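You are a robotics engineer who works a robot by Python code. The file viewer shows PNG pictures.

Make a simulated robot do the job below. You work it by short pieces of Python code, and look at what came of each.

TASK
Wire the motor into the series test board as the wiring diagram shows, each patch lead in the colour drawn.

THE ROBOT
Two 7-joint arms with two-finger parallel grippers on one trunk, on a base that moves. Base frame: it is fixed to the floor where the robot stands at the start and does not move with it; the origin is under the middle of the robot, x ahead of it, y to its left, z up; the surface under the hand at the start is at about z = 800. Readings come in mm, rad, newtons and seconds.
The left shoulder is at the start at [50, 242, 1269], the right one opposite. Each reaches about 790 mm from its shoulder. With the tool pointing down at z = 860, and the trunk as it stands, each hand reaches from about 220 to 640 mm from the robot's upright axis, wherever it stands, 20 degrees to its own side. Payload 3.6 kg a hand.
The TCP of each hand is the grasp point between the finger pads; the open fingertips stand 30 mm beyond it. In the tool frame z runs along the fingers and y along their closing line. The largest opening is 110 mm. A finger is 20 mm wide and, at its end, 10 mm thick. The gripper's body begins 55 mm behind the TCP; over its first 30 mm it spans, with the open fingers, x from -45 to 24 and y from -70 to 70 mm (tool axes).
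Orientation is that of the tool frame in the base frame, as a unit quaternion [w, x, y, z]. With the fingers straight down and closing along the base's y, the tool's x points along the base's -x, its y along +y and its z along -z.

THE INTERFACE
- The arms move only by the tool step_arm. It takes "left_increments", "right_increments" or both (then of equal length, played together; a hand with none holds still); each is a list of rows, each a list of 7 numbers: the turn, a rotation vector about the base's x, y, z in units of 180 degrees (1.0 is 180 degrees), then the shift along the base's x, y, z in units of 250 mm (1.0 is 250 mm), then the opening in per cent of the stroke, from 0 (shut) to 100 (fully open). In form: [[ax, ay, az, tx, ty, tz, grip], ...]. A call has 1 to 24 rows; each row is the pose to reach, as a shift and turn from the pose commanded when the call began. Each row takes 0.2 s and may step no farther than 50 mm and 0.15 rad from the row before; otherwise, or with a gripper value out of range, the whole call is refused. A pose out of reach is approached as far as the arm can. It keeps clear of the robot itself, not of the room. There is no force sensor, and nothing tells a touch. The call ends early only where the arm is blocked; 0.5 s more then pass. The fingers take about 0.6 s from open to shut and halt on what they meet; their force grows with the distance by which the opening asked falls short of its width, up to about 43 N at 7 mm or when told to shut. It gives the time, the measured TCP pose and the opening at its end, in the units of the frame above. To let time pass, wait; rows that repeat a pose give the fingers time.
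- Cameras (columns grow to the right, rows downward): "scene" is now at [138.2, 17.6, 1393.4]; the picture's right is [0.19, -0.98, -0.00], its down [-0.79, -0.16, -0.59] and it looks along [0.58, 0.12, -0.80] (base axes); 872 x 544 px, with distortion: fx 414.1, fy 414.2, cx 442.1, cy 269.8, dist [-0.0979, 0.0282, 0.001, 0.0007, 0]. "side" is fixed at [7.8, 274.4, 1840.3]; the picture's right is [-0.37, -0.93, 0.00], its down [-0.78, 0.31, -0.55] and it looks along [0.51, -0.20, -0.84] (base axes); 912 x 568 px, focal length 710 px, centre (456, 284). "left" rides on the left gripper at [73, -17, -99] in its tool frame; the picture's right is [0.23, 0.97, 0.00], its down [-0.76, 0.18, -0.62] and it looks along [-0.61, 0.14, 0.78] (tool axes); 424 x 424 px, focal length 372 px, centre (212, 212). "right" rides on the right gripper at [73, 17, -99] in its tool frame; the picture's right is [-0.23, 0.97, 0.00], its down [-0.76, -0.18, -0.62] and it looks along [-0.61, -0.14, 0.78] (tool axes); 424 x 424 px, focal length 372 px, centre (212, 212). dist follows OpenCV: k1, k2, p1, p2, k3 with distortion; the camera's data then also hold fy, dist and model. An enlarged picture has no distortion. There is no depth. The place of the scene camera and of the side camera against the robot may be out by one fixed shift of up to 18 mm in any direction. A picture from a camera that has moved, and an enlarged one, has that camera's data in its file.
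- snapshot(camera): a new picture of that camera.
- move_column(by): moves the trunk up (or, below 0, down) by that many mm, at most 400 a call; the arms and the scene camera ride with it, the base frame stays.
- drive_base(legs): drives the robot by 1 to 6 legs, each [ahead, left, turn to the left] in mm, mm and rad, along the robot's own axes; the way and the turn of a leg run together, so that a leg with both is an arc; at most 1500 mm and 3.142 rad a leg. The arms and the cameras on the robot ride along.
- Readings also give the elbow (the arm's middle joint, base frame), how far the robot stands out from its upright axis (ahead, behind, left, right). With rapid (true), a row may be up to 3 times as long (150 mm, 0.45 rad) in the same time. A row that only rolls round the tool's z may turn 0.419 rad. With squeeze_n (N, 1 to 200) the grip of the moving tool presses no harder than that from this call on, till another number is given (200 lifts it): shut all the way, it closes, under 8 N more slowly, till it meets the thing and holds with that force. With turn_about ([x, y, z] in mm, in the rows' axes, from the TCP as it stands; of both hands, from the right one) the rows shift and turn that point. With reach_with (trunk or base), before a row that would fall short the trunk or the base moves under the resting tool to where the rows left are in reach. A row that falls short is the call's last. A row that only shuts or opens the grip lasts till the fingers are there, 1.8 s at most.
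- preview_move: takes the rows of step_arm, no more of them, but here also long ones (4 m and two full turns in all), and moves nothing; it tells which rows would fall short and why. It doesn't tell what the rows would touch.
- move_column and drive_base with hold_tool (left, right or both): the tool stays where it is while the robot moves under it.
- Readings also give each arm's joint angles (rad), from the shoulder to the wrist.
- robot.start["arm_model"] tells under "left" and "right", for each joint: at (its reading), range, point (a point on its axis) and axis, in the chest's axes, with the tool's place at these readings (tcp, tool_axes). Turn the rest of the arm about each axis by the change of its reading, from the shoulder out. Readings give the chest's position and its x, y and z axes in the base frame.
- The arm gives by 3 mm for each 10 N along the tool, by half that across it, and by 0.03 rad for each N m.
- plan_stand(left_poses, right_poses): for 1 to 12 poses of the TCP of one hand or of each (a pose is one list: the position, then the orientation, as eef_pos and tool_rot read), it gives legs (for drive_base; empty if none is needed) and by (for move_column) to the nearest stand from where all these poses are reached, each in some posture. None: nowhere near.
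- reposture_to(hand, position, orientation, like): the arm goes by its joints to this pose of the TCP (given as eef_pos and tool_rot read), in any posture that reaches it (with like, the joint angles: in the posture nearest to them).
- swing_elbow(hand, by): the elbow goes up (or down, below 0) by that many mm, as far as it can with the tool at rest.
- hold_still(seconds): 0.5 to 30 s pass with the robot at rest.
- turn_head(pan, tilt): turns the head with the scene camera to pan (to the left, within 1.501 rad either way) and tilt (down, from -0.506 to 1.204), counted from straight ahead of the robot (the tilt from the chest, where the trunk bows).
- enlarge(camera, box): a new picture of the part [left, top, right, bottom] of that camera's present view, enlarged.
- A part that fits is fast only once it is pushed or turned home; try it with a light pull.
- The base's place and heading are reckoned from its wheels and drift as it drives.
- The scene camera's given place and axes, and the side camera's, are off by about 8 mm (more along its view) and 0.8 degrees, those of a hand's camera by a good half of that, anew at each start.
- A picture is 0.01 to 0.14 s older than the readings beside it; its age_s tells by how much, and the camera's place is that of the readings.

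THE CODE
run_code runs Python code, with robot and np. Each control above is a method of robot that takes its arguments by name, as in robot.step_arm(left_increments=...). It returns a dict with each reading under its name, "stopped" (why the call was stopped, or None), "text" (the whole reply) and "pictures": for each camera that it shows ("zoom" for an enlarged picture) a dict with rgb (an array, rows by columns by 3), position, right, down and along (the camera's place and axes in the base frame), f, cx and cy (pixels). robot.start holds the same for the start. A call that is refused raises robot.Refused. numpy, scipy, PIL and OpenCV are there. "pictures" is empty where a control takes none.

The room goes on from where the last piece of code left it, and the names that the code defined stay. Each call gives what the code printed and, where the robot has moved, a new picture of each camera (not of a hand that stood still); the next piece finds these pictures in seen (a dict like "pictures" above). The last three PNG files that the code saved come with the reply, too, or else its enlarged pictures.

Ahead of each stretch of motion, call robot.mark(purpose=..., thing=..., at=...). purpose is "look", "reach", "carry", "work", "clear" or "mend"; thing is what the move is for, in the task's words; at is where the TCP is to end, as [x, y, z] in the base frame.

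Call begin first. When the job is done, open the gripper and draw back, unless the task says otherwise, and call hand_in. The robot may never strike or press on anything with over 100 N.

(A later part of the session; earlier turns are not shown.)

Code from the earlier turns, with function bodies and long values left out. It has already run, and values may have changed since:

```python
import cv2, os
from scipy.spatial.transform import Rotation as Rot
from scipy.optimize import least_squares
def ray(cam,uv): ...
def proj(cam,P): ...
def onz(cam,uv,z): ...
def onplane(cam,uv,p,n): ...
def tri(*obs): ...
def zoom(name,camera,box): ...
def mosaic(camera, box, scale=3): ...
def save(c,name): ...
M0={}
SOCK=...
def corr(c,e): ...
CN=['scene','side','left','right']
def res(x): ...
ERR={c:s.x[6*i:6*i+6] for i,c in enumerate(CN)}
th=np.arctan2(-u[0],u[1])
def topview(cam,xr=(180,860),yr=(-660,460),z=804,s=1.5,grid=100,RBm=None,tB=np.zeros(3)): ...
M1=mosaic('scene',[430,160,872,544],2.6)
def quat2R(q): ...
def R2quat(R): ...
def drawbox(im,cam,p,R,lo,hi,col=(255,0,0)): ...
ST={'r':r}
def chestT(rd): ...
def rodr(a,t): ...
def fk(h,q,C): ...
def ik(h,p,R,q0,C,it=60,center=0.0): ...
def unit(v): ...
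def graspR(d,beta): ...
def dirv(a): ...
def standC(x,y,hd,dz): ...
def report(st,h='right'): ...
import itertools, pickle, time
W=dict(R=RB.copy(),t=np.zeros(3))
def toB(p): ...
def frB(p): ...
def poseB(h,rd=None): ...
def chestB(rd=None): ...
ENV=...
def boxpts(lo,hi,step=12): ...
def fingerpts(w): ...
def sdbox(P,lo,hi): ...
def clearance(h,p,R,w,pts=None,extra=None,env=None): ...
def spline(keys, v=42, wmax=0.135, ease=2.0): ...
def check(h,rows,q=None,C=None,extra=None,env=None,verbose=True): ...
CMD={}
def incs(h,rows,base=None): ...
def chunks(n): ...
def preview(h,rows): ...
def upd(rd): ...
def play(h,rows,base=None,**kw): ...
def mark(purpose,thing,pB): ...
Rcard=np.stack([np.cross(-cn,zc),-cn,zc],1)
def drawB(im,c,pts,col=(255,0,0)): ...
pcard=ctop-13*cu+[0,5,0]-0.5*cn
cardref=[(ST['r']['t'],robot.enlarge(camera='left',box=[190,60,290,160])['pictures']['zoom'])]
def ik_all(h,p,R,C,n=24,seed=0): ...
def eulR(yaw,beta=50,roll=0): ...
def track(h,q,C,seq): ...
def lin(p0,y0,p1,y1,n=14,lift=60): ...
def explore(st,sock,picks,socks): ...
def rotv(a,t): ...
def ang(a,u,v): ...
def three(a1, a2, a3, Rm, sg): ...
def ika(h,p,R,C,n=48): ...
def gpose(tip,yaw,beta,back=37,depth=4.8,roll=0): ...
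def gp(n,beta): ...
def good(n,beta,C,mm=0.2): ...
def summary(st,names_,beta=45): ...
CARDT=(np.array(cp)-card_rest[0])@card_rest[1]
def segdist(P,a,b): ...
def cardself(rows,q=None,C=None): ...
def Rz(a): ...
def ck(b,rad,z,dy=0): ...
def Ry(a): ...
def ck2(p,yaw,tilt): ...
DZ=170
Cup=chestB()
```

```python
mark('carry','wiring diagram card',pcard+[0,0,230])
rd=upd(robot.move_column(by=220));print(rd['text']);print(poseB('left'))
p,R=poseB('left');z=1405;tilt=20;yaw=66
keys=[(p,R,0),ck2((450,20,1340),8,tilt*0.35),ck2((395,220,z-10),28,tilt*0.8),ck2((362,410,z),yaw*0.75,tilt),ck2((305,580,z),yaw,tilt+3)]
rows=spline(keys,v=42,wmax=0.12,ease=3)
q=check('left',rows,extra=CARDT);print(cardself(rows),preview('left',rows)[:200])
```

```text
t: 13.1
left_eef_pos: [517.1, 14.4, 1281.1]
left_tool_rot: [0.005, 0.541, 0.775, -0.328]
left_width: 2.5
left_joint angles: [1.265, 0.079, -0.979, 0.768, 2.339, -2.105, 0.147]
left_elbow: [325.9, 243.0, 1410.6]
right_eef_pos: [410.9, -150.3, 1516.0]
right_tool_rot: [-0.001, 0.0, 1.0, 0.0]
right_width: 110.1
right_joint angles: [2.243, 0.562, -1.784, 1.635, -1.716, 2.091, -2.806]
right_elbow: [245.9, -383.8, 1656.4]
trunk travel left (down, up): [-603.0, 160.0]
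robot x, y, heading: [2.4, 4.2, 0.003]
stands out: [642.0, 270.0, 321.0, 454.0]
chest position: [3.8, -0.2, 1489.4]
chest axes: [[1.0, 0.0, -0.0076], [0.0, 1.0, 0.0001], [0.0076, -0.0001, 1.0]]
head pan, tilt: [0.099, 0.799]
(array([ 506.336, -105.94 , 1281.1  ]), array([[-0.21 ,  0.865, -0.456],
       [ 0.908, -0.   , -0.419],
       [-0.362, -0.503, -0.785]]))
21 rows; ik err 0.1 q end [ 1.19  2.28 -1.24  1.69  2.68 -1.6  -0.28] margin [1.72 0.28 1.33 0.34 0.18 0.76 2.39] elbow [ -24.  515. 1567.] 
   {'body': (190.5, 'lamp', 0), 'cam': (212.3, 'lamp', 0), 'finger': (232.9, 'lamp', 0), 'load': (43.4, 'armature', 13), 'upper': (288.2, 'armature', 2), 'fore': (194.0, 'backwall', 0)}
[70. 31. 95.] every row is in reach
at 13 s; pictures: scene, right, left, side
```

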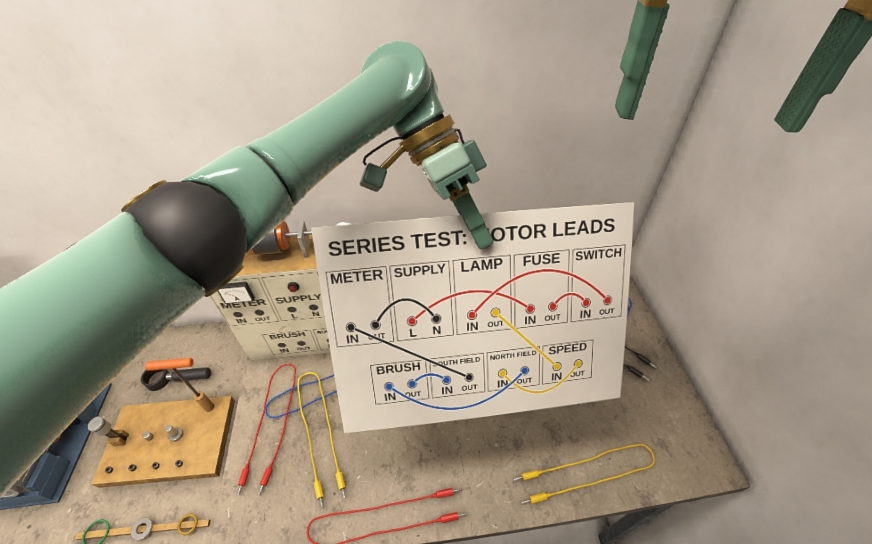

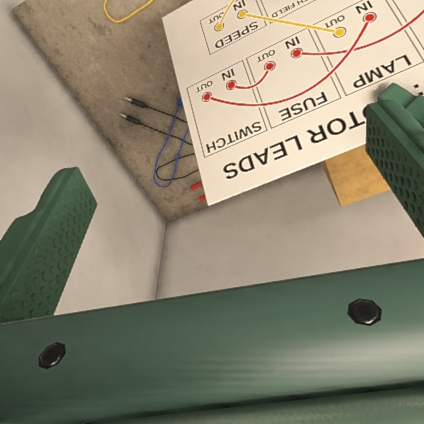

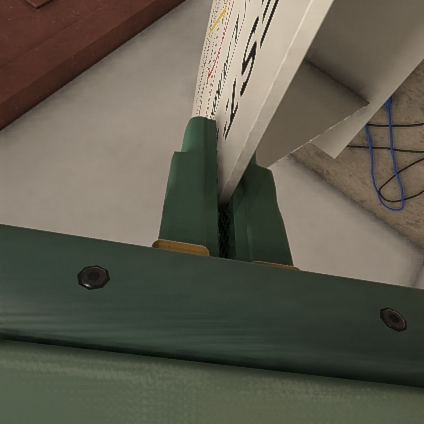

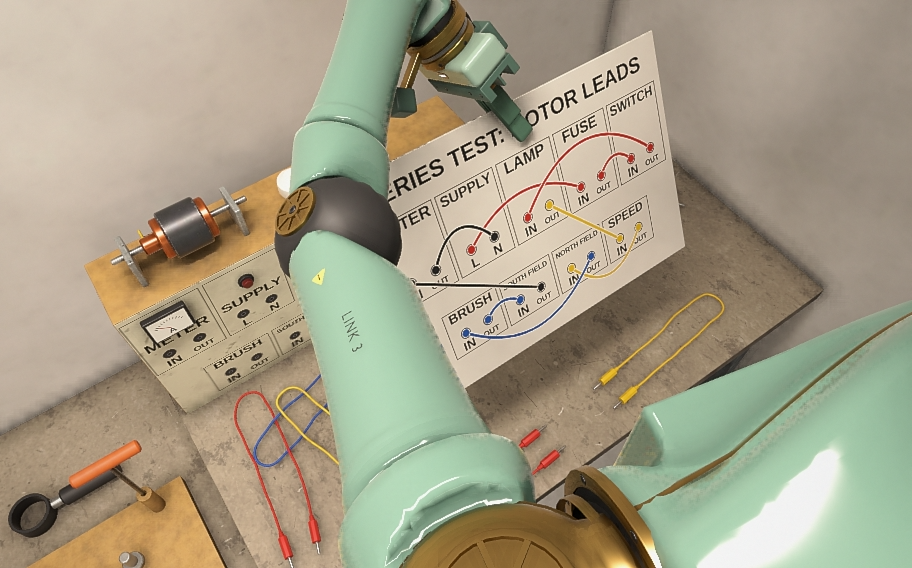

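```python
def creep():
    z=robot.enlarge(camera='left',box=[190,60,290,160])['pictures']['zoom']
    a=cv2.cvtColor(cardref[0][1]['rgb'],7)[40:350,135:230].astype(np.float32);b=cv2.cvtColor(z['rgb'],7).astype(np.float32)
    m=cv2.matchTemplate(b,a,cv2.TM_CCOEFF_NORMED);_,v,_,l=cv2.minMaxLoc(m);print('card shift px',l[0]-135,l[1]-40,round(v,2),'t',ST['r']['t'])
mark('carry','wiring diagram card',rows[-1][0])
play('left',rows);card_rows=rows
creep()
```

```text
t 18.4 left at [ 304.2  578.2 1406.1] err [-0.8 -1.8  1.1] rot err 0.006 w 2.5 q [1.131, 2.306, -1.23, 1.703, 2.705, -1.538, -0.326] elbow [ -26.  512. 1581.]
card shift px -1 1 0.94 t 18.4
at 18 s; pictures: scene, left, side, 128_zoom.png
```

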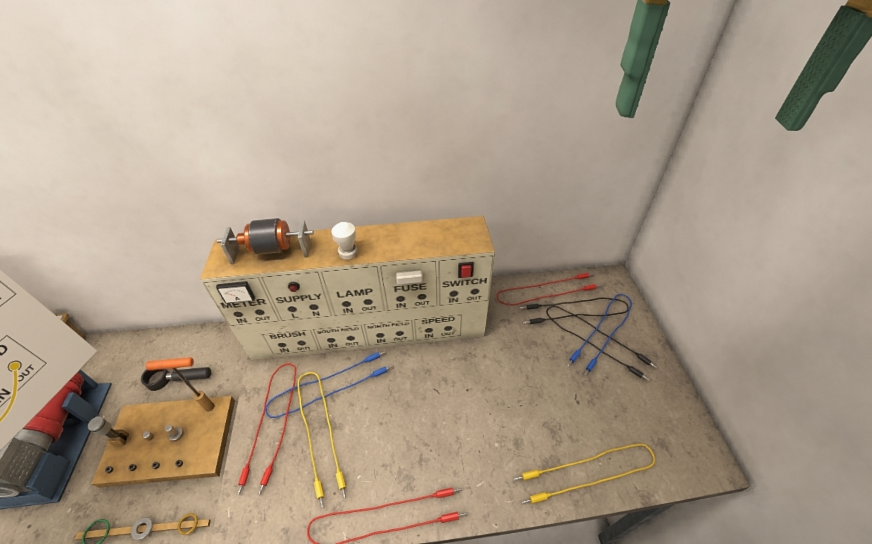

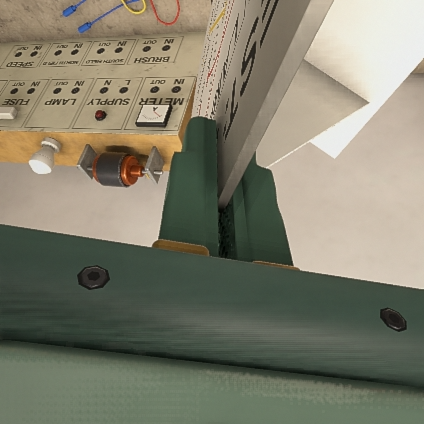

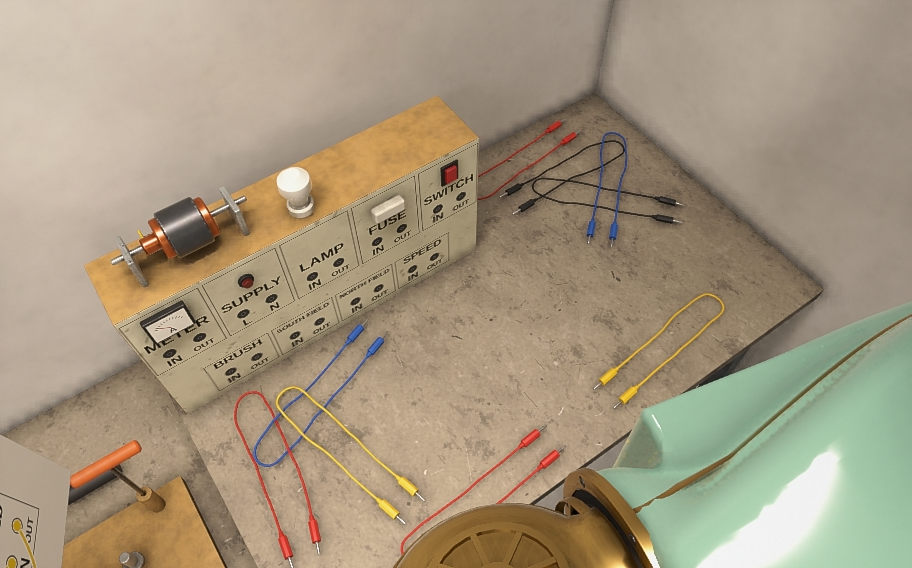

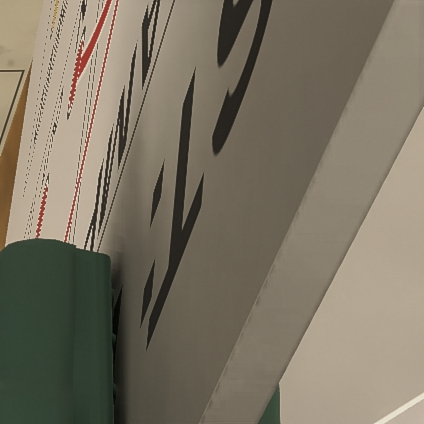

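```python
M2={'side':mosaic('side',[80,90,830,568],3),'scene':mosaic('scene',[190,200,760,544],3.5)}
save(topview(corr(M2['side'],ERR['side']),xr=(230,850),yr=(-630,400),s=1.7),'top_side')
def standB(rd=None):
    x,y,a=(rd or ST['r'])['robot x, y, heading'];p=toB([x,y,0]);return p[0],p[1],np.degrees(a-np.arctan2(W['R'][1,0],W['R'][0,0]))
def leg_to(x,y,hd,frm=None):
    x0,y0,h0=frm or standB();d=(Rz(-h0)@[x-x0,y-y0,0])[:2];t=np.radians(hd-h0)
    if abs(t)>1e-4: d=np.linalg.solve(np.array([[np.sin(t),np.cos(t)-1],[1-np.cos(t),np.sin(t)]])/t,d)
    return [float(d[0]),float(d[1]),float(t)]
start_stand=standB();leg=leg_to(5,235,18);print(start_stand,leg)
pl,_=poseB('left');mark('carry','wiring diagram card',Rz(31.2)@pl+[5,235,0])
rd=upd(robot.drive_base(legs=[leg]));print(rd['text'],standB())
```

```text
(np.float64(3.3087779572763303), np.float64(3.52873751211992), np.float64(-13.240689366095342)) [11.441864950844304, 234.09047441551965, 0.5452528900311439]
t: 21.1
left_eef_pos: [-235.6, 853.1, 1404.7]
left_tool_rot: [0.223, -0.185, 0.957, -0.024]
left_width: 2.5
left_joint angles: [1.124, 2.3, -1.227, 1.695, 2.712, -1.545, -0.325]
left_elbow: [-426.7, 576.9, 1579.7]
right_eef_pos: [375.3, 306.5, 1518.3]
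right_tool_rot: [0.0, -0.265, 0.964, 0.0]
right_width: 110.1
right_joint angles: [2.246, 0.56, -1.784, 1.634, -1.716, 2.093, -2.808]
right_elbow: [355.1, 21.3, 1658.4]
trunk travel left (down, up): [-603.0, 161.0]
robot x, y, heading: [-53.3, 222.6, 0.537]
stands out: [464.0, 312.0, 726.0, 452.0]
chest position: [-49.3, 227.7, 1488.8]
chest axes: [[0.8593, 0.5115, -0.0067], [-0.5115, 0.8593, -0.0011], [0.0052, 0.0044, 1.0]]
head pan, tilt: [0.099, 0.799] (np.float64(-0.21162805197060885), np.float64(228.89212571333167), np.float64(17.355256893890623))
at 21 s; pictures: scene, right, left, side, top_side.png
```

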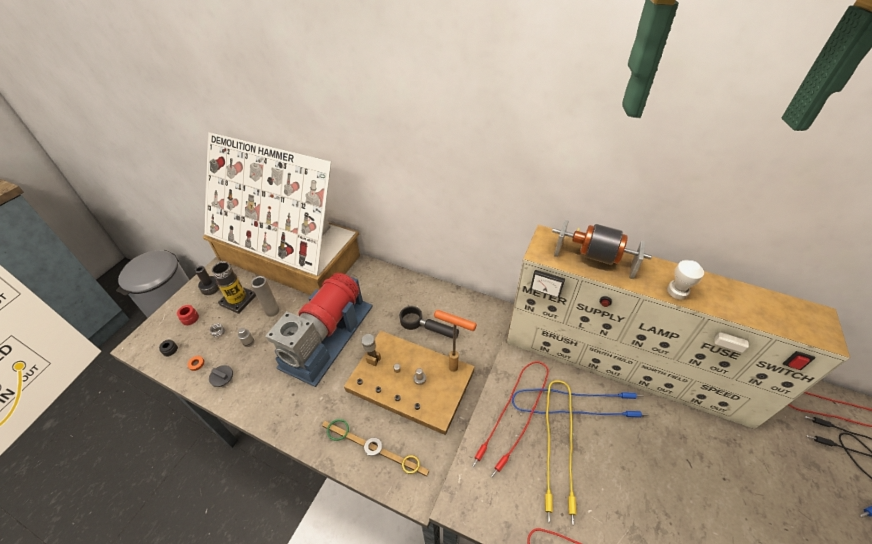

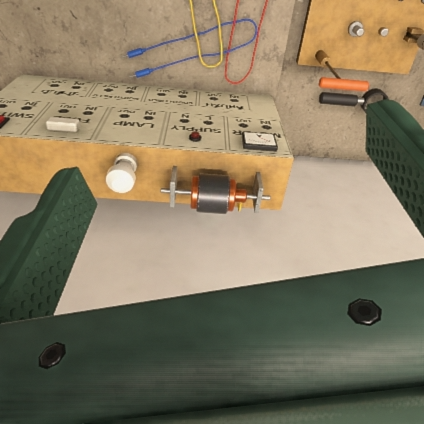

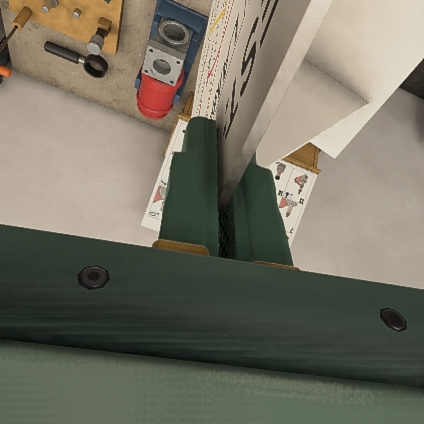

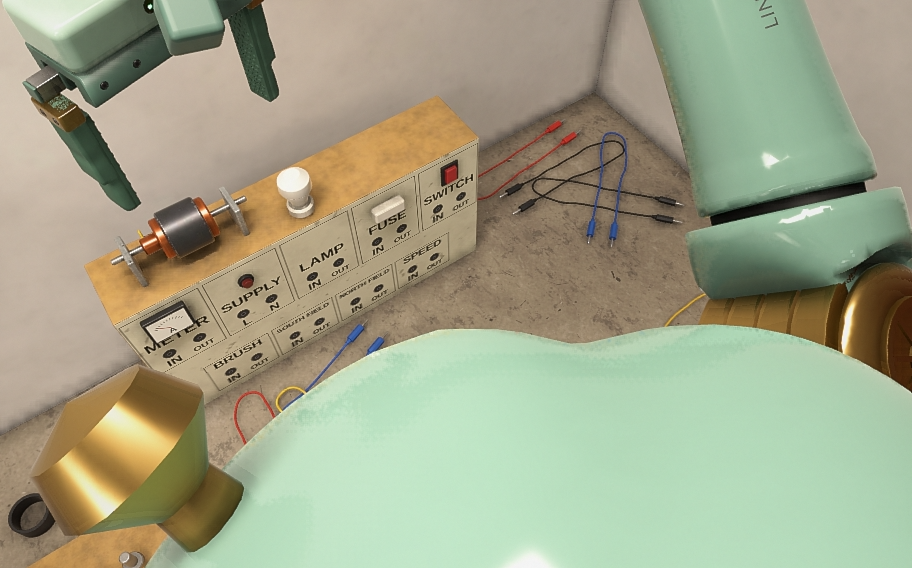

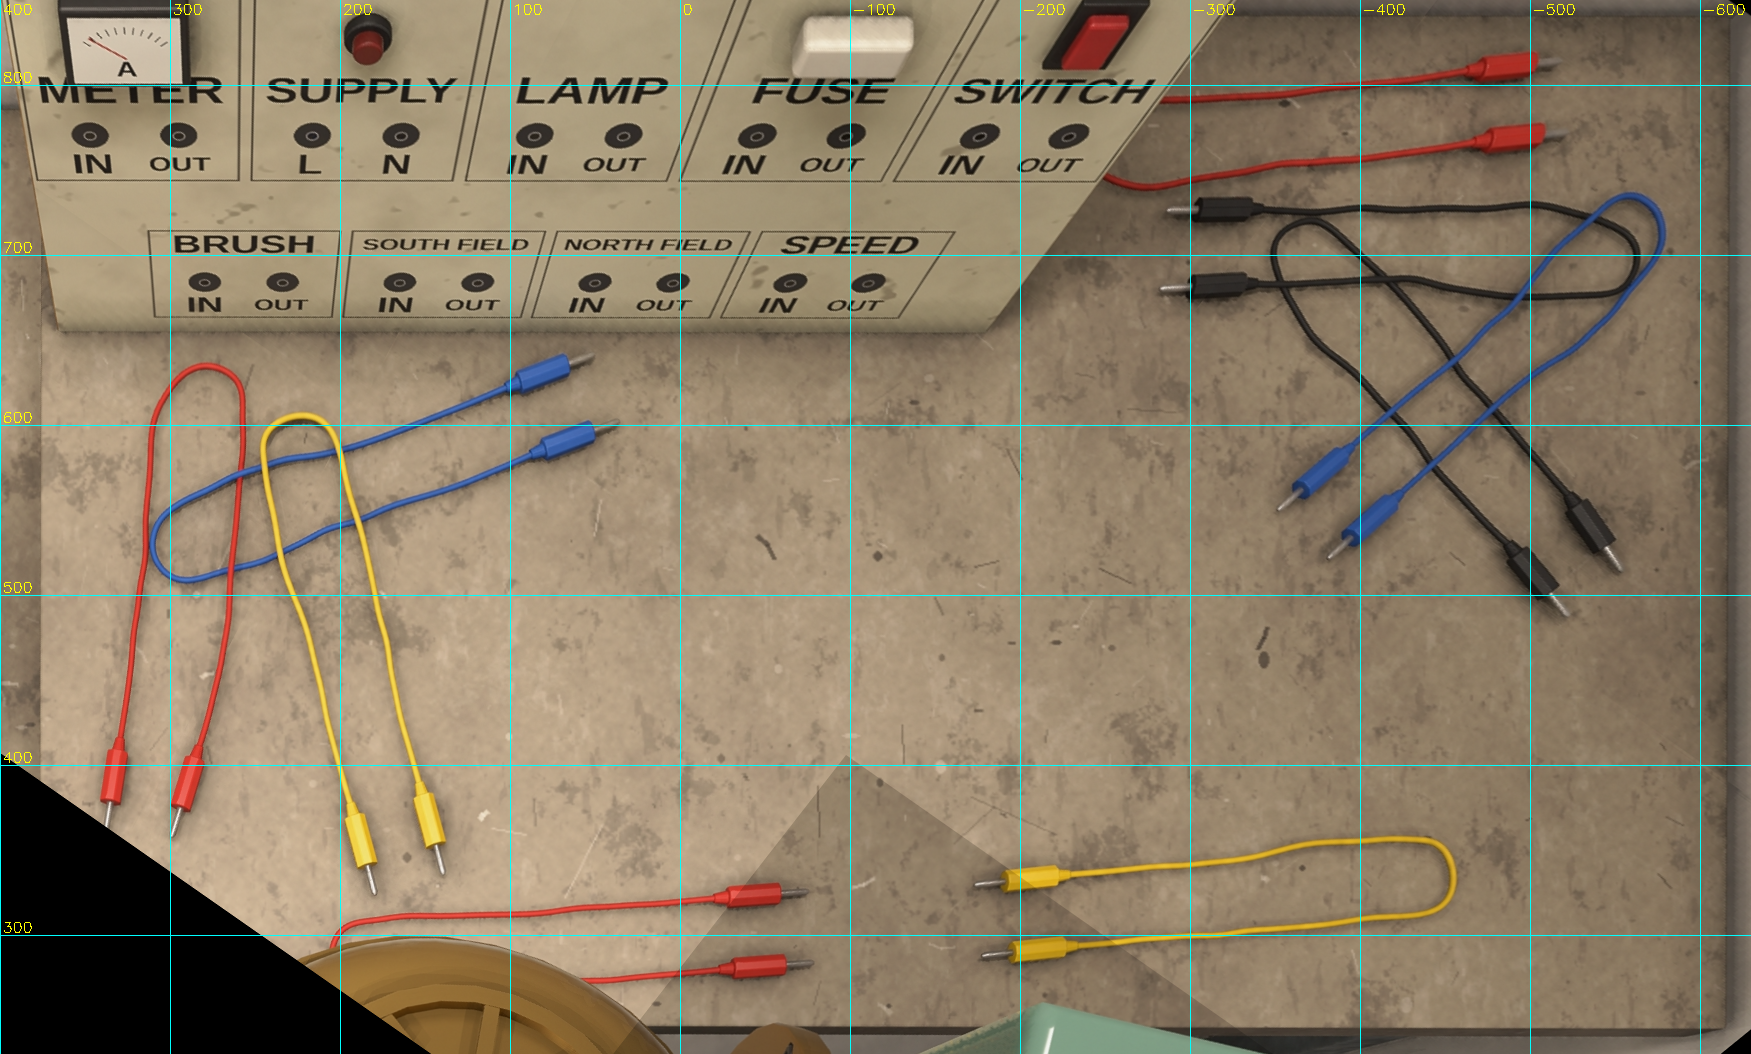

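```python
M3={'scene':mosaic('scene',[460,210,872,544],3.5),'right':mosaic('right',[0,0,424,230],3.5),'rd':ST['r']}
pl,_=poseB('left');P=CARDT@_.T+pl;print(P.min(0),P.max(0))
mark('carry','wiring diagram card',pl-[0,0,240])
rd=upd(robot.move_column(by=-240))
rd=upd(robot.turn_head(pan=-0.6,tilt=0.78));print(rd['text']);creep()
```

```text
[-251.119  821.84  1117.089] [ 186.063 1049.195 1418.111]
t: 26.1
left_eef_pos: [-235.3, 853.4, 1166.6]
left_tool_rot: [0.223, -0.185, 0.957, -0.023]
left_width: 2.5
left_joint angles: [1.173, 2.393, -1.276, 1.712, 2.775, -1.517, -0.442]
left_elbow: [-402.2, 566.1, 1358.2]
right_eef_pos: [376.7, 306.1, 1278.4]
right_tool_rot: [-0.001, -0.265, 0.964, 0.0]
right_width: 110.1
right_joint angles: [2.344, 0.614, -1.731, 1.765, -1.703, 2.1, -2.716]
right_elbow: [380.9, 22.7, 1415.4]
trunk travel left (down, up): [-363.0, 401.0]
robot x, y, heading: [-53.2, 222.4, 0.537]
stands out: [464.0, 312.0, 727.0, 464.0]
chest position: [-21.1, 243.3, 1252.0]
chest axes: [[0.8555, 0.5089, -0.0958], [-0.5113, 0.8594, -0.0004], [0.0821, 0.0493, 0.9954]]
head pan, tilt: [-0.6, 0.778]
card shift px -1 1 0.92 t 26.1
at 26 s; pictures: scene, right, left, side, 166_zoom.png, 167_zoom.png, 170_zoom.png
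```

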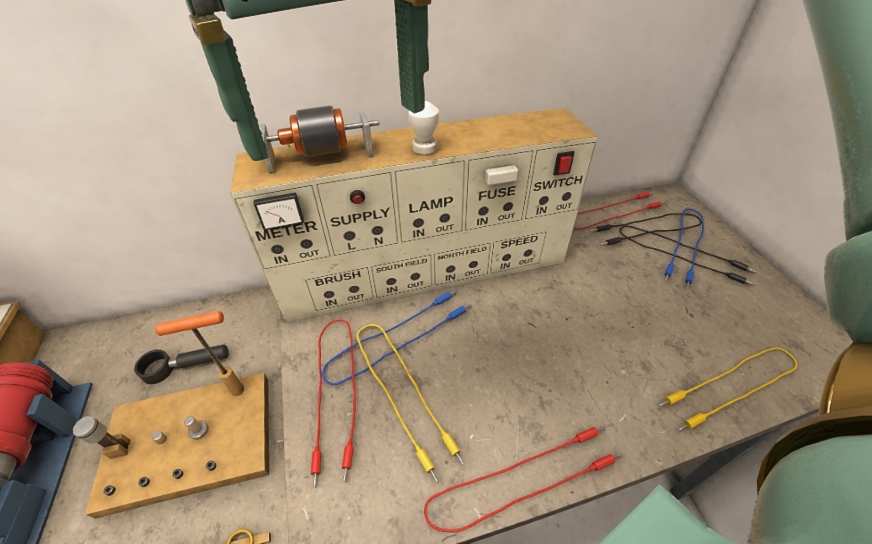

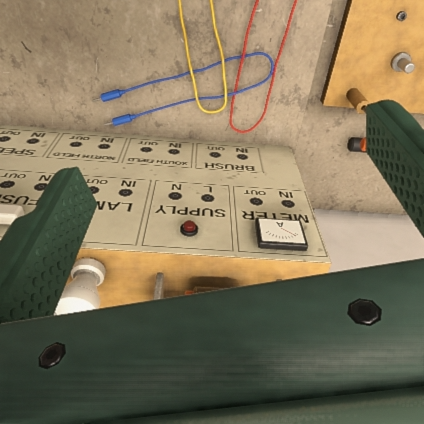

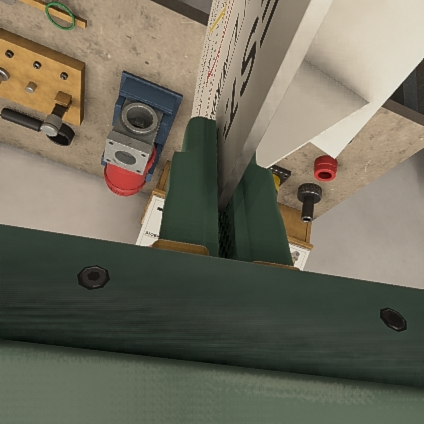

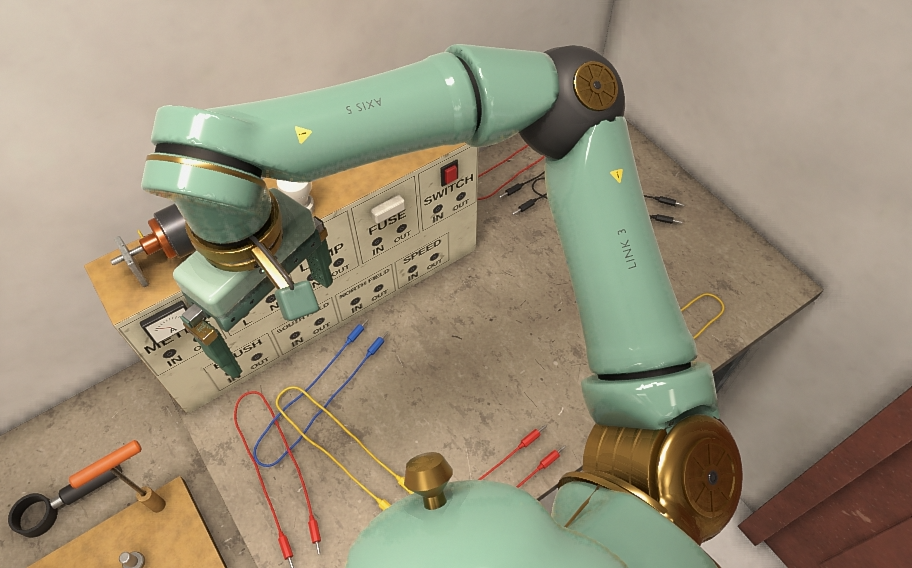

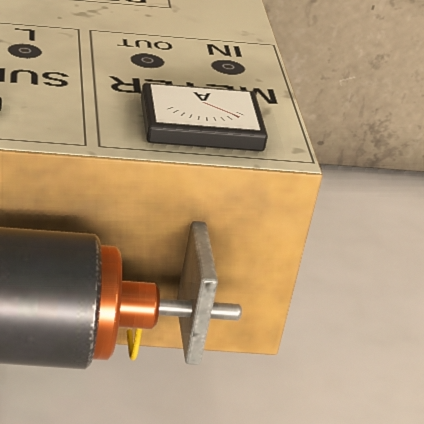

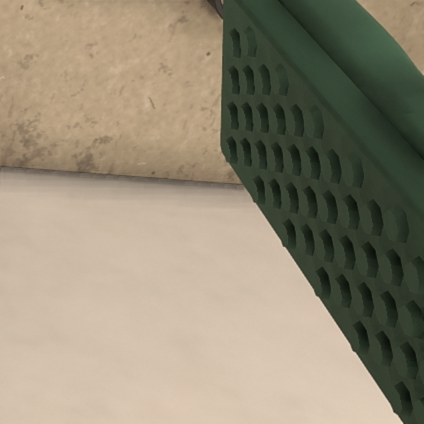

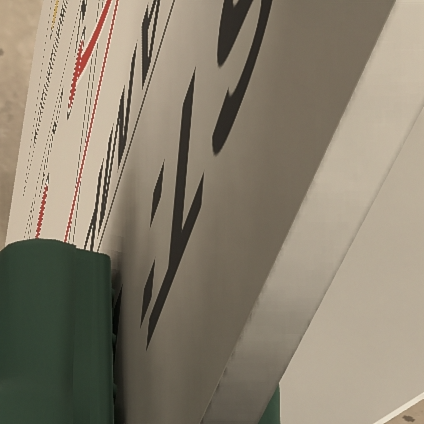

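```python
M4={'scene':mosaic('scene',[220,130,610,400],5),'right':mosaic('right',[0,60,340,280],5),'rd':ST['r']}
save(M4['scene'],'a');save(M4['right'],'b')
```

```text
at 26 s; pictures: a.png, b.png
```

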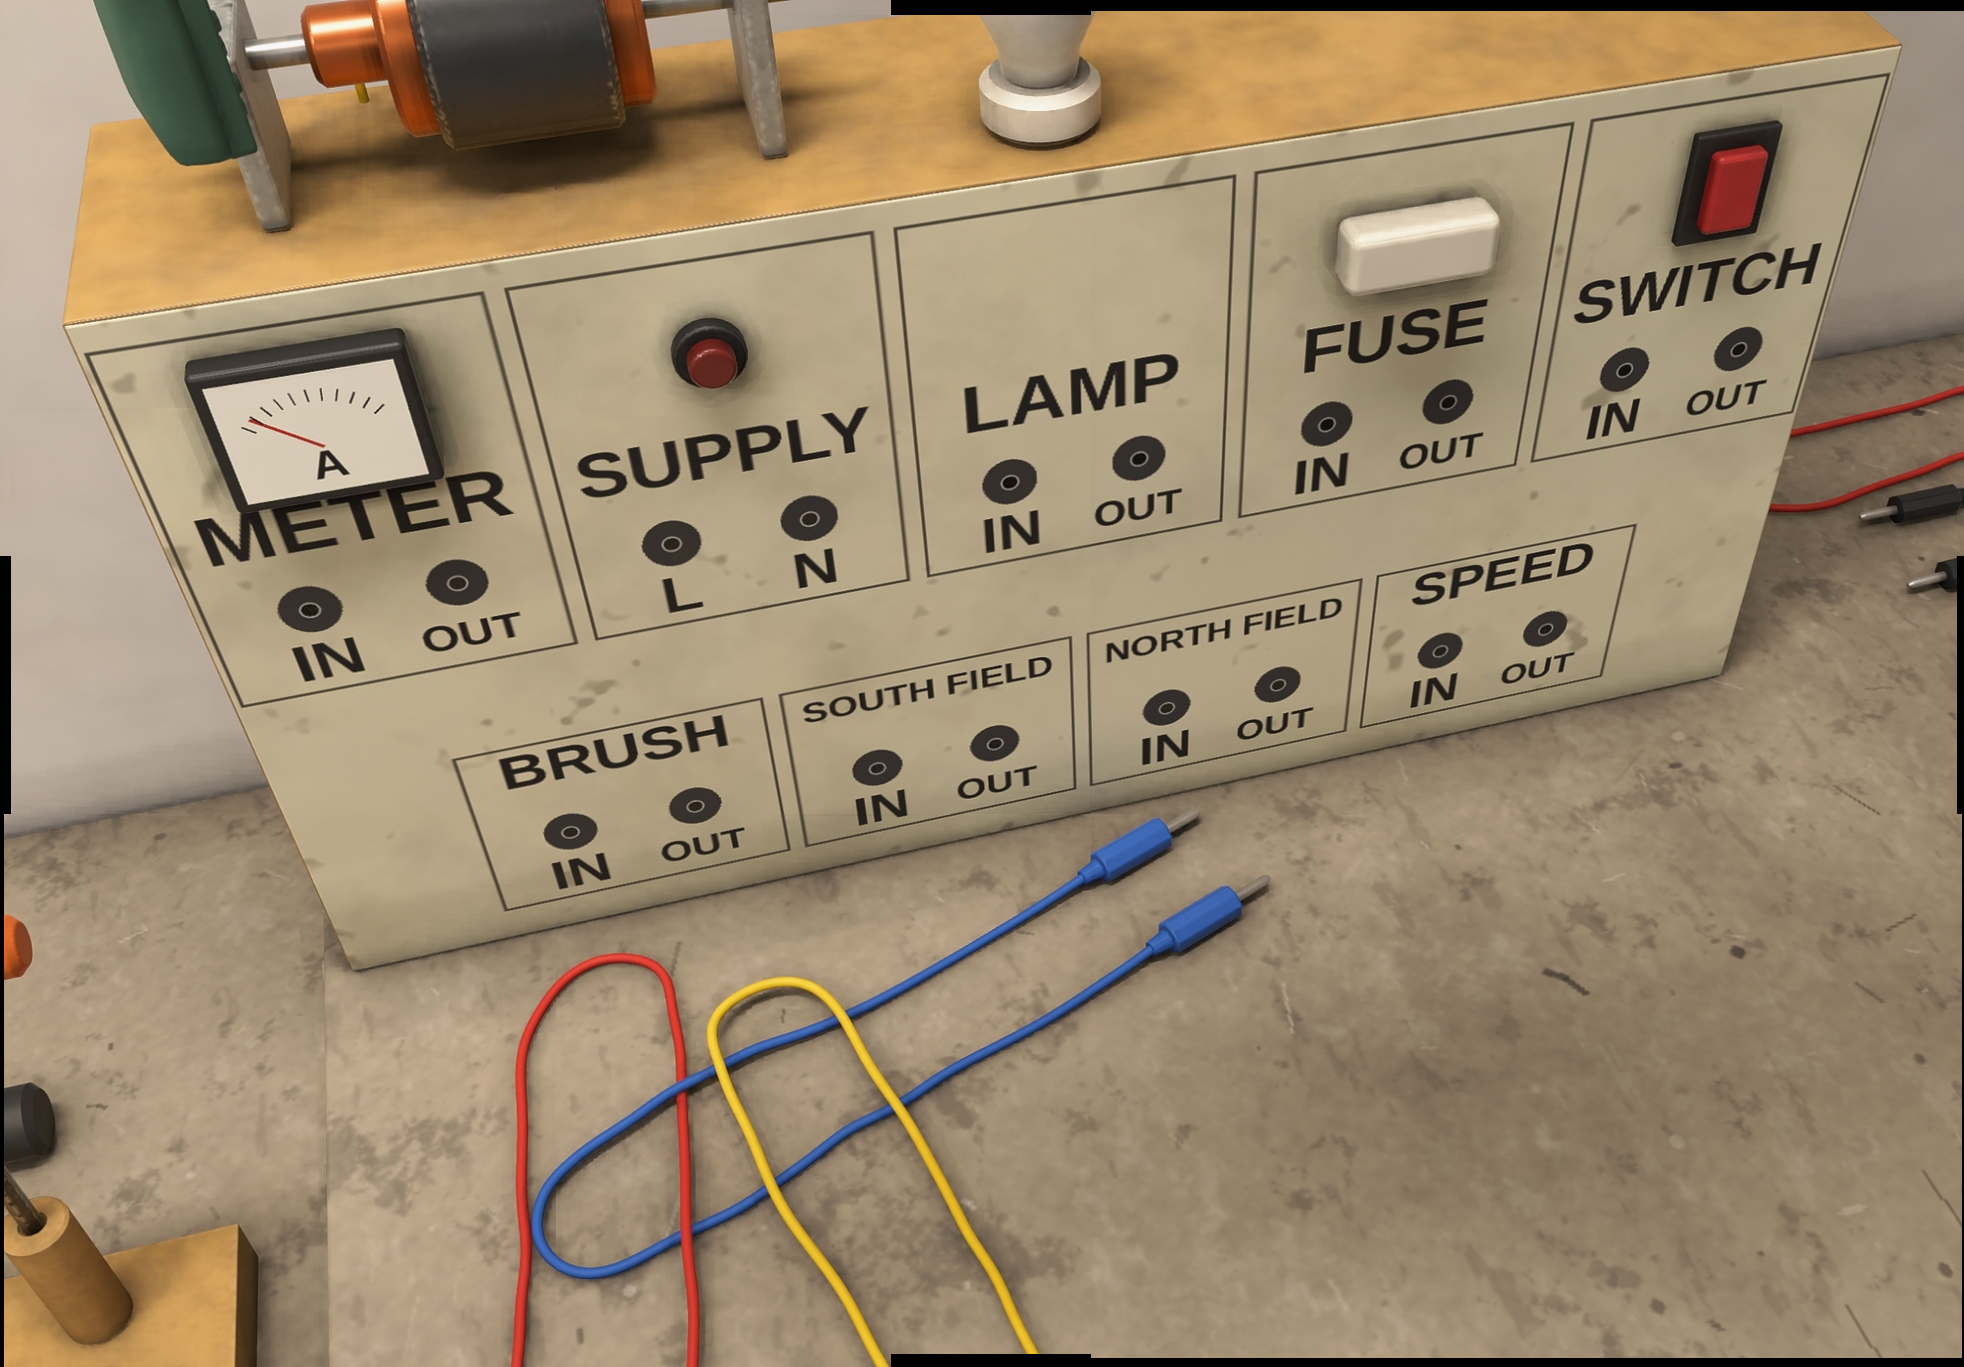

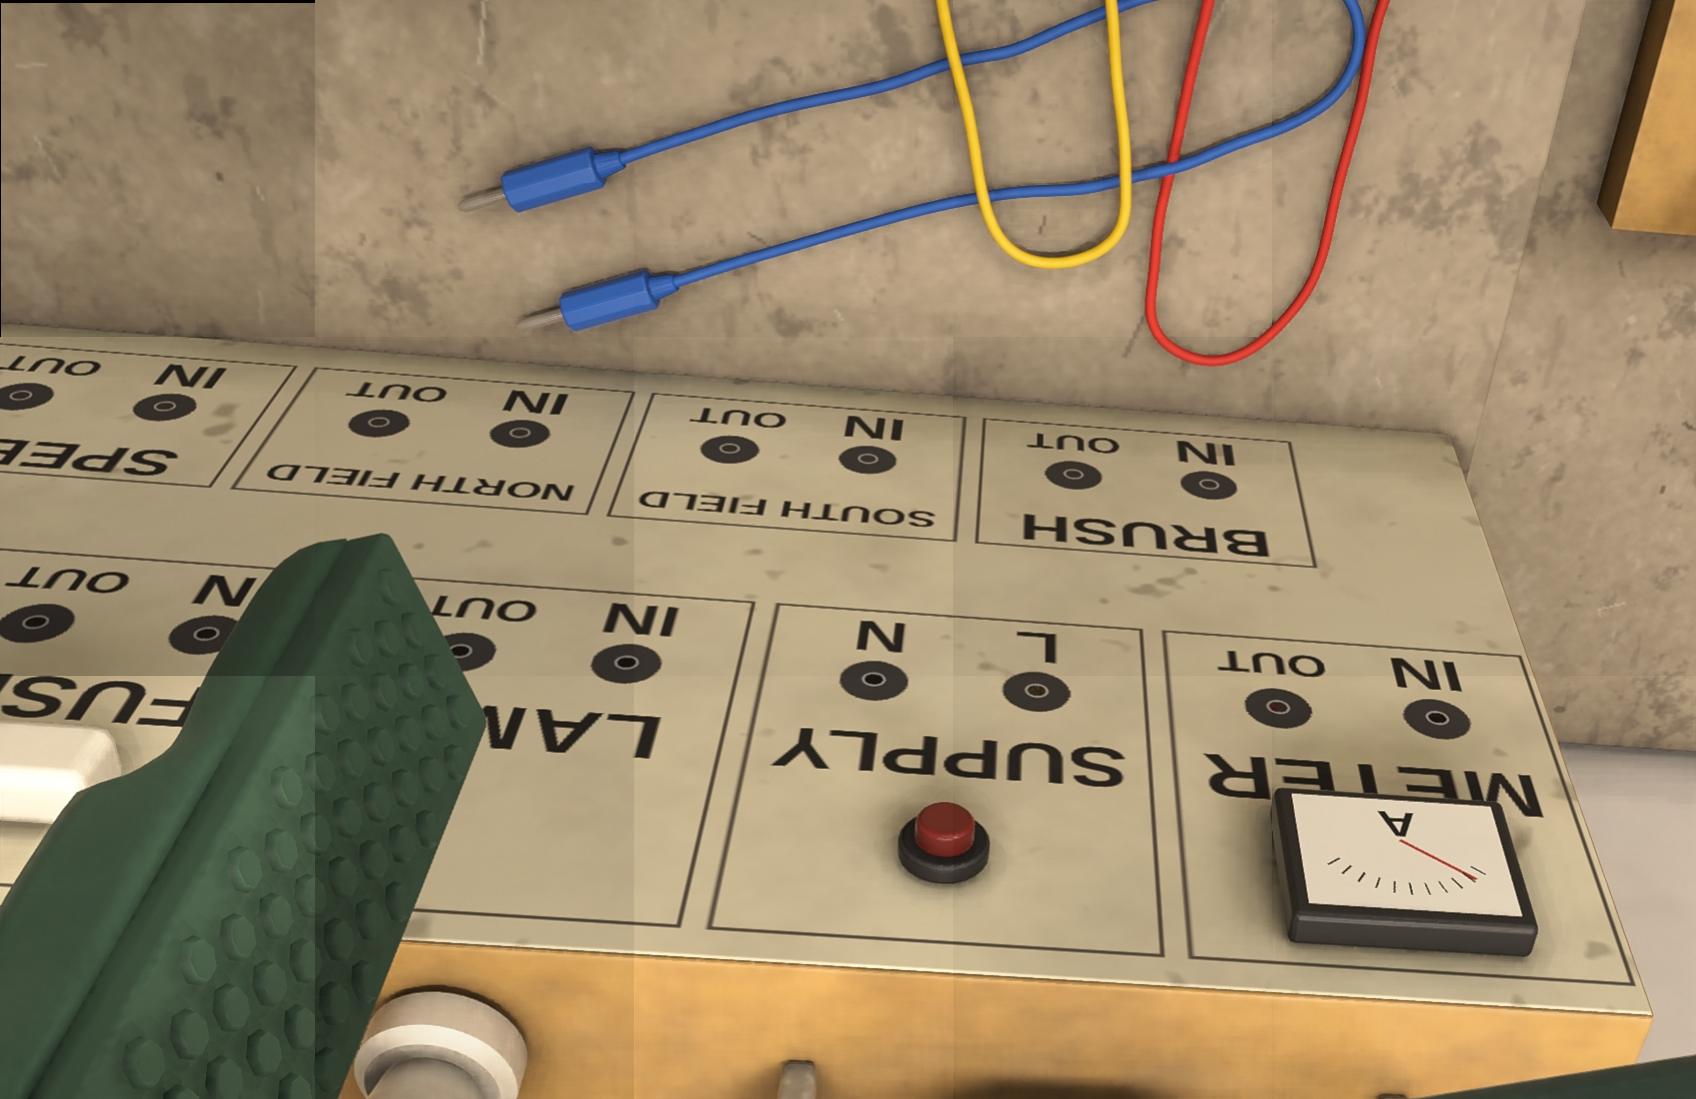

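```python
XF=656.5
def camB(c,e,Wm=None):
    Wm=Wm or W;d=corr(c,e)
    d.update(position=(d['position']-Wm['t'])@Wm['R'],right=d['right']@Wm['R'],down=d['down']@Wm['R'],along=d['along']@Wm['R']);return d
def warp(cam,o,a,b,na,nb,s):
    # picture of a plane: columns along a, rows along b, centre o
    A,B_=np.meshgrid((np.arange(na)-(na-1)/2)/s,(np.arange(nb)-(nb-1)/2)/s)
    P=np.array(o)+A[...,None]*np.array(a)+B_[...,None]*np.array(b);uv=(proj(cam,P)-0.5).astype(np.float32)
    uv[((P-cam['position'])@cam['along'])<=5]=-1
    return cv2.remap(cam['rgb'],uv[...,0],uv[...,1],cv2.INTER_LINEAR)
def peak(m):
    _,v,_,(x,y)=cv2.minMaxLoc(m)
    if x in(0,m.shape[1]-1) or y in(0,m.shape[0]-1): return 0,0,0
    f=lambda a,b,c:0.5*(a-c)/(a-2*b+c-1e-9)
    return v,x+f(*m[y,x-1:x+2])-(m.shape[1]-1)/2,y+f(*m[y-1:y+2,x])-(m.shape[0]-1)/2
s_=6;g=(np.arange(141)-70)/s_;rr=np.hypot(*np.meshgrid(g,g));TPL=cv2.GaussianBlur(np.clip((rr-9)*s_+0.5,0,1).astype(np.float32),(0,0),1.2)
def findsock(cam,P,win=12,thr=0.9):
    n=141+2*int(win*6);im=warp(cam,P,(0,-1,0),(0,0,-1),n,n,6);g=cv2.cvtColor(im,7).astype(np.float32)
    v,dx,dy=peak(cv2.matchTemplate(g,TPL,cv2.TM_CCOEFF_NORMED))
    if v<thr: return None
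    Q=np.array(P)+[0,-dx/6,-dy/6];return proj(cam,Q),v,Q
def layout(sc,y0,zt,zl):
    L={}
    for i,n in enumerate(SOCK[:10]): L[n]=np.array([XF,y0+sc*(220-110*(i//2)+22-44*(i%2)),zt])
    for i,n in enumerate(SOCK[10:]): L[n]=np.array([XF,y0+sc*(165-110*(i//2)+22-44*(i%2)),zl])
    return L
LAY=[0.9973,93.2,969.1,850.0];SB=layout(*LAY)
WS={0:np.array([0,0,0,th]),1:np.array([0,0,0,th])}
def Wm(w): return dict(R=Rot.from_euler('z',w[3]).as_matrix(),t=np.array(w[:3]))
VIEWS=[]
def addview(name,c,stand,win=12,verbose=True):
    cb=camB(c,ERR[name],Wm(WS[0 if name=='side' else stand]));obs={};d=[]
    for n in SOCK:
        f=findsock(cb,SB[n],win)
        if f: obs[n]=f[0];d.append(f[2]-SB[n])
    VIEWS.append(dict(name=name,c={k:v for k,v in c.items() if k!='rgb'},stand=0 if name=='side' else stand,obs=obs,img=c))
    if verbose: print(name,stand,len(obs),np.mean(d,0).round(1) if d else '',np.std(d,0).round(1) if d else '')
for n in CN: addview(n,M0[n],0)
addview('scene',M1,0);addview('scene',M2['scene'],0);addview('side',M2['side'],0)
for M in(M3,M4):
    for n in('scene','right'): addview(n,M[n],1,16)
```

```text
scene 0 13 [ 0.  -0.3 -0.3] [0.  0.2 0.2]
side 0 17 [ 0.  -0.3 -0.5] [0.  0.2 0.3]
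left 0 16 [0.  0.1 0.2] [0.  0.2 0.4]
right 0 1 [0.  0.2 0.2] [0. 0. 0.]
scene 0 10 [ 0.  -8.5  5.8] [0.  1.2 0.7]
scene 0 18 [ 0.  -0.5 -0.5] [0.  0.3 0.4]
side 0 18 [ 0.  -0.3 -0.4] [0.  0.2 0.4]
scene 1 18 [ 0.  -8.8  2.6] [0.  0.3 1.3]
right 1 17 [ 0.  -6.7 -0.8] [0.  1.  2.9]
scene 1 18 [ 0.  -3.2 -1.5] [0.  0.5 0.9]
right 1 12 [ 0.  -5.7 -0.6] [0.  0.7 1.6]
at 26 s; pictures: none, as the robot has not moved
```

```python
def hp(im,s=2):
    g=np.log(cv2.cvtColor(im,7).astype(np.float32)+10);return cv2.GaussianBlur(g,(0,0),0.6*s)-cv2.GaussianBlur(g,(0,0),5*s)
refcam=camB(M2['side'],ERR['side'],Wm(WS[0]));TM={};TT={}
for x in range(275,650,36):
    for y in range(-590,350,36):
        if x>620 and y>-200: continue
        im=warp(refcam,(x,y,800),(0,-1,0),(-1,0,0),121,121,2);hsv=cv2.cvtColor(im[14:-14,14:-14],cv2.COLOR_RGB2HSV)
        if hsv[...,1].max()>100 or hsv[...,2].min()<48 or np.abs(hsv[...,0].astype(int)-14).max()>12: continue
        t=hp(im)[20:-20,20:-20];gx,gy=np.gradient(t);ev=np.linalg.eigvalsh([[(gx*gx).mean(),(gx*gy).mean()],[(gx*gy).mean(),(gy*gy).mean()]])[0]
        if ev>1.2e-5: TM['m%d_%d'%(x,y)]=np.array([x,y,800.]);TT['m%d_%d'%(x,y)]=t
print(len(TM))
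def findmark(cam,n,win=10,thr=0.78):
    P=TM[n];k=81+4*win+40
    if (P-cam['position'])@cam['along']<30: return None
    uv=proj(cam,P);H_,W_=cam['rgb'].shape[:2]
    if not(0<uv[0]<W_ and 0<uv[1]<H_): return None
    g=hp(warp(cam,P,(0,-1,0),(-1,0,0),k,k,2))[20:-20,20:-20];v,dx,dy=peak(cv2.matchTemplate(g,TT[n],cv2.TM_CCOEFF_NORMED))
    if v<thr: return None
    Q=P+[-dy/2,-dx/2,0];return proj(cam,Q),v,Q
HEAD={0:0.003,1:0.537}
SH=np.zeros(6)
def viewcam(v,e,w,sh=None,nz=None,img=False):
    c=dict(v['img'] if img else v['c']);sh=SH if sh is None else sh
    if v['name']=='scene': c['position']=c['position']+Rot.from_euler('z',HEAD[v['stand']]).apply(sh[:3])+sh[3:]
    return camB(c,e if nz is None else e+nz,Wm(w))
def addmarks(v,win=10):
    cb=viewcam(v,ERR[v['name']],WS[v['stand']],img=True);d=[]
    for n in TM:
        f=findmark(cb,n,win)
        if f: v['obs'][n]=f[0];d.append(f[2]-TM[n])
    print(v['name'],v['stand'],'marks',len(d),np.median(d,0).round(1) if d else '')
for v in VIEWS: addmarks(v,14)
from scipy.sparse import lil_matrix
def bundle(fixmarks=False,verbose=True):
    global SH,SB,LAY
    mk=[] if fixmarks else [n for n in TM if sum(n in v['obs'] for v in VIEWS)>=2];ss=sorted(WS);nv=len(VIEWS)
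    x0=np.concatenate([ERR[c] for c in CN]+[SH,[LAY[0],LAY[2],LAY[3]]]+[WS[s] for s in ss]+[v.get('nz',np.zeros(6)) for v in VIEWS]+[TM[n][:2] for n in mk])
    iw=33;iv=iw+4*len(ss);im_=iv+6*nv
    def un(x):
        P=dict(TM);P.update(layout(x[30],LAY[1],x[31],x[32]));P.update({n:np.r_[x[im_+2*i:im_+2*i+2],800] for i,n in enumerate(mk)});return P
    def res(x,per=False):
        P=un(x);r=[];pv=[]
        for j,v in enumerate(VIEWS):
            ci=CN.index(v['name']);si=ss.index(v['stand']);nz=x[iv+6*j:iv+6*j+6]
            if v['obs']:
                c=viewcam(v,x[6*ci:6*ci+6],x[iw+4*si:iw+4*si+4],x[24:30],nz);X=np.array([P[n] for n in v['obs']]);U=np.array(list(v['obs'].values()))
                dist=np.linalg.norm(X-c['position'],axis=1);sg=np.array([0.12 if n in SB else 0.25 for n in v['obs']])
                e=(proj(c,X)-U)/c['f']*dist[:,None];r.append((e/sg[:,None]).ravel());pv.append(np.sqrt(np.median((e**2).sum(1))))
            r.append(nz/np.repeat((0.01,1e-5) if v['name']=='side' else (0.5,0.0015),3))
        for i,c in enumerate(CN): r.append(x[6*i:6*i+6]/np.repeat((8,0.009) if i<2 else (3,0.005),3))
        r.append(x[24:30]/8);r.append([(x[iw+4*i+2]-x[iw+2])/0.3 for i in range(1,len(ss))]);r.append([x[iw+2]/3,(x[30]-1)/0.003])
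        return pv if per else np.concatenate(r)
    s=least_squares(res,x0,loss='soft_l1',f_scale=2,x_scale='jac',max_nfev=15);x=s.x
    for i,c in enumerate(CN): ERR[c]=x[6*i:6*i+6]
    SH=x[24:30];LAY=[x[30],LAY[1],x[31],x[32]];SB=layout(*LAY);P=un(x)
    for n in mk: TM[n]=P[n]
    for i,k in enumerate(ss): WS[k]=x[iw+4*i:iw+4*i+4]
    for j,v in enumerate(VIEWS): v['nz']=x[iv+6*j:iv+6*j+6]
    W.update(Wm(WS[ss[-1]]))
    if verbose:
        print('cost',s.cost,'ERR',ERR,'\nSH',SH,'LAY',LAY,'\nWS',WS,'\nrms',np.round(res(x,True),2))
        for v in VIEWS: print(v['name'],v['stand'],len(v['obs']),v['nz'][:3].round(1),(v['nz'][3:]*1000).round(1))
t0=time.time();bundle();print(time.time()-t0)
```

```text
152
scene 0 marks 32 [-0.2 -0.3  0. ]
side 0 marks 28 [0. 0. 0.]
left 0 marks 6 [0.6 0.2 0. ]
right 0 marks 26 [-0.1  0.   0. ]
scene 0 marks 9 [ 7.1 -6.9  0. ]
scene 0 marks 150 [-0.1 -0.   0. ]
side 0 marks 152 [-0. -0.  0.]
scene 1 marks 73 [ 1.2 -8.4  0. ]
right 1 marks 19 [-1.2 -5.5  0. ]
scene 1 marks 43 [-1.5 -1.5  0. ]
right 1 marks 5 [-1.3 -4.9  0. ]
cost 548.4390888989548 ERR {'scene': array([-6.109,  7.25 ,  4.475, -0.009, -0.005, -0.005]), 'side': array([ 1.791, 13.553,  8.147, -0.002, -0.007, -0.   ]), 'left': array([-0.074,  2.786, -1.68 , -0.005, -0.006,  0.005]), 'right': array([-0.586, -0.622,  1.419,  0.009,  0.001, -0.004])} 
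SH [-0.054  0.104  0.218 -0.116  0.052  0.218] LAY [np.float64(0.9969772275286021), 93.2, np.float64(969.220685150544), np.float64(849.6657198777242)] 
WS {0: array([-0.026, -0.014, -0.023,  0.234]), 1: array([ 0.218, -0.372, -0.32 ,  0.233])} 
rms [0.11 0.11 0.13 0.07 0.31 0.08 0.1  0.24 0.15 0.19 0.07]
scene 0 45 [ 0.1 -0.   0.8] [ 0.1 -0.1  0.3]
side 0 45 [-0. -0. -0.] [ 0. -0. -0.]
left 0 22 [-0.1 -0.1 -0.1] [-0.  -0.1  0.4]
right 0 27 [0. 0. 0.] [0.1 0.  1. ]
scene 0 19 [-4.3 -0.4 -0.3] [ 1.  -7.   0.4]
scene 0 168 [-0.  -0.1 -0. ] [ 0.1 -0.1  0. ]
side 0 170 [-0.  0.  0.] [-0. -0. -0.]
scene 1 91 [-0.8 -0.1 -0.6] [-0.3 -8.  -1.2]
right 1 36 [ 1.2 -0.3  0.9] [ 0.2  5.7 -3.1]
scene 1 61 [-0.5 -0.2  0.4] [ 0.3 -1.2 -2.8]
right 1 17 [1.1 0.1 0.6] [-0.2  5.4 -2.9]
19.492660760879517
at 26 s; pictures: none, as the robot has not moved
```

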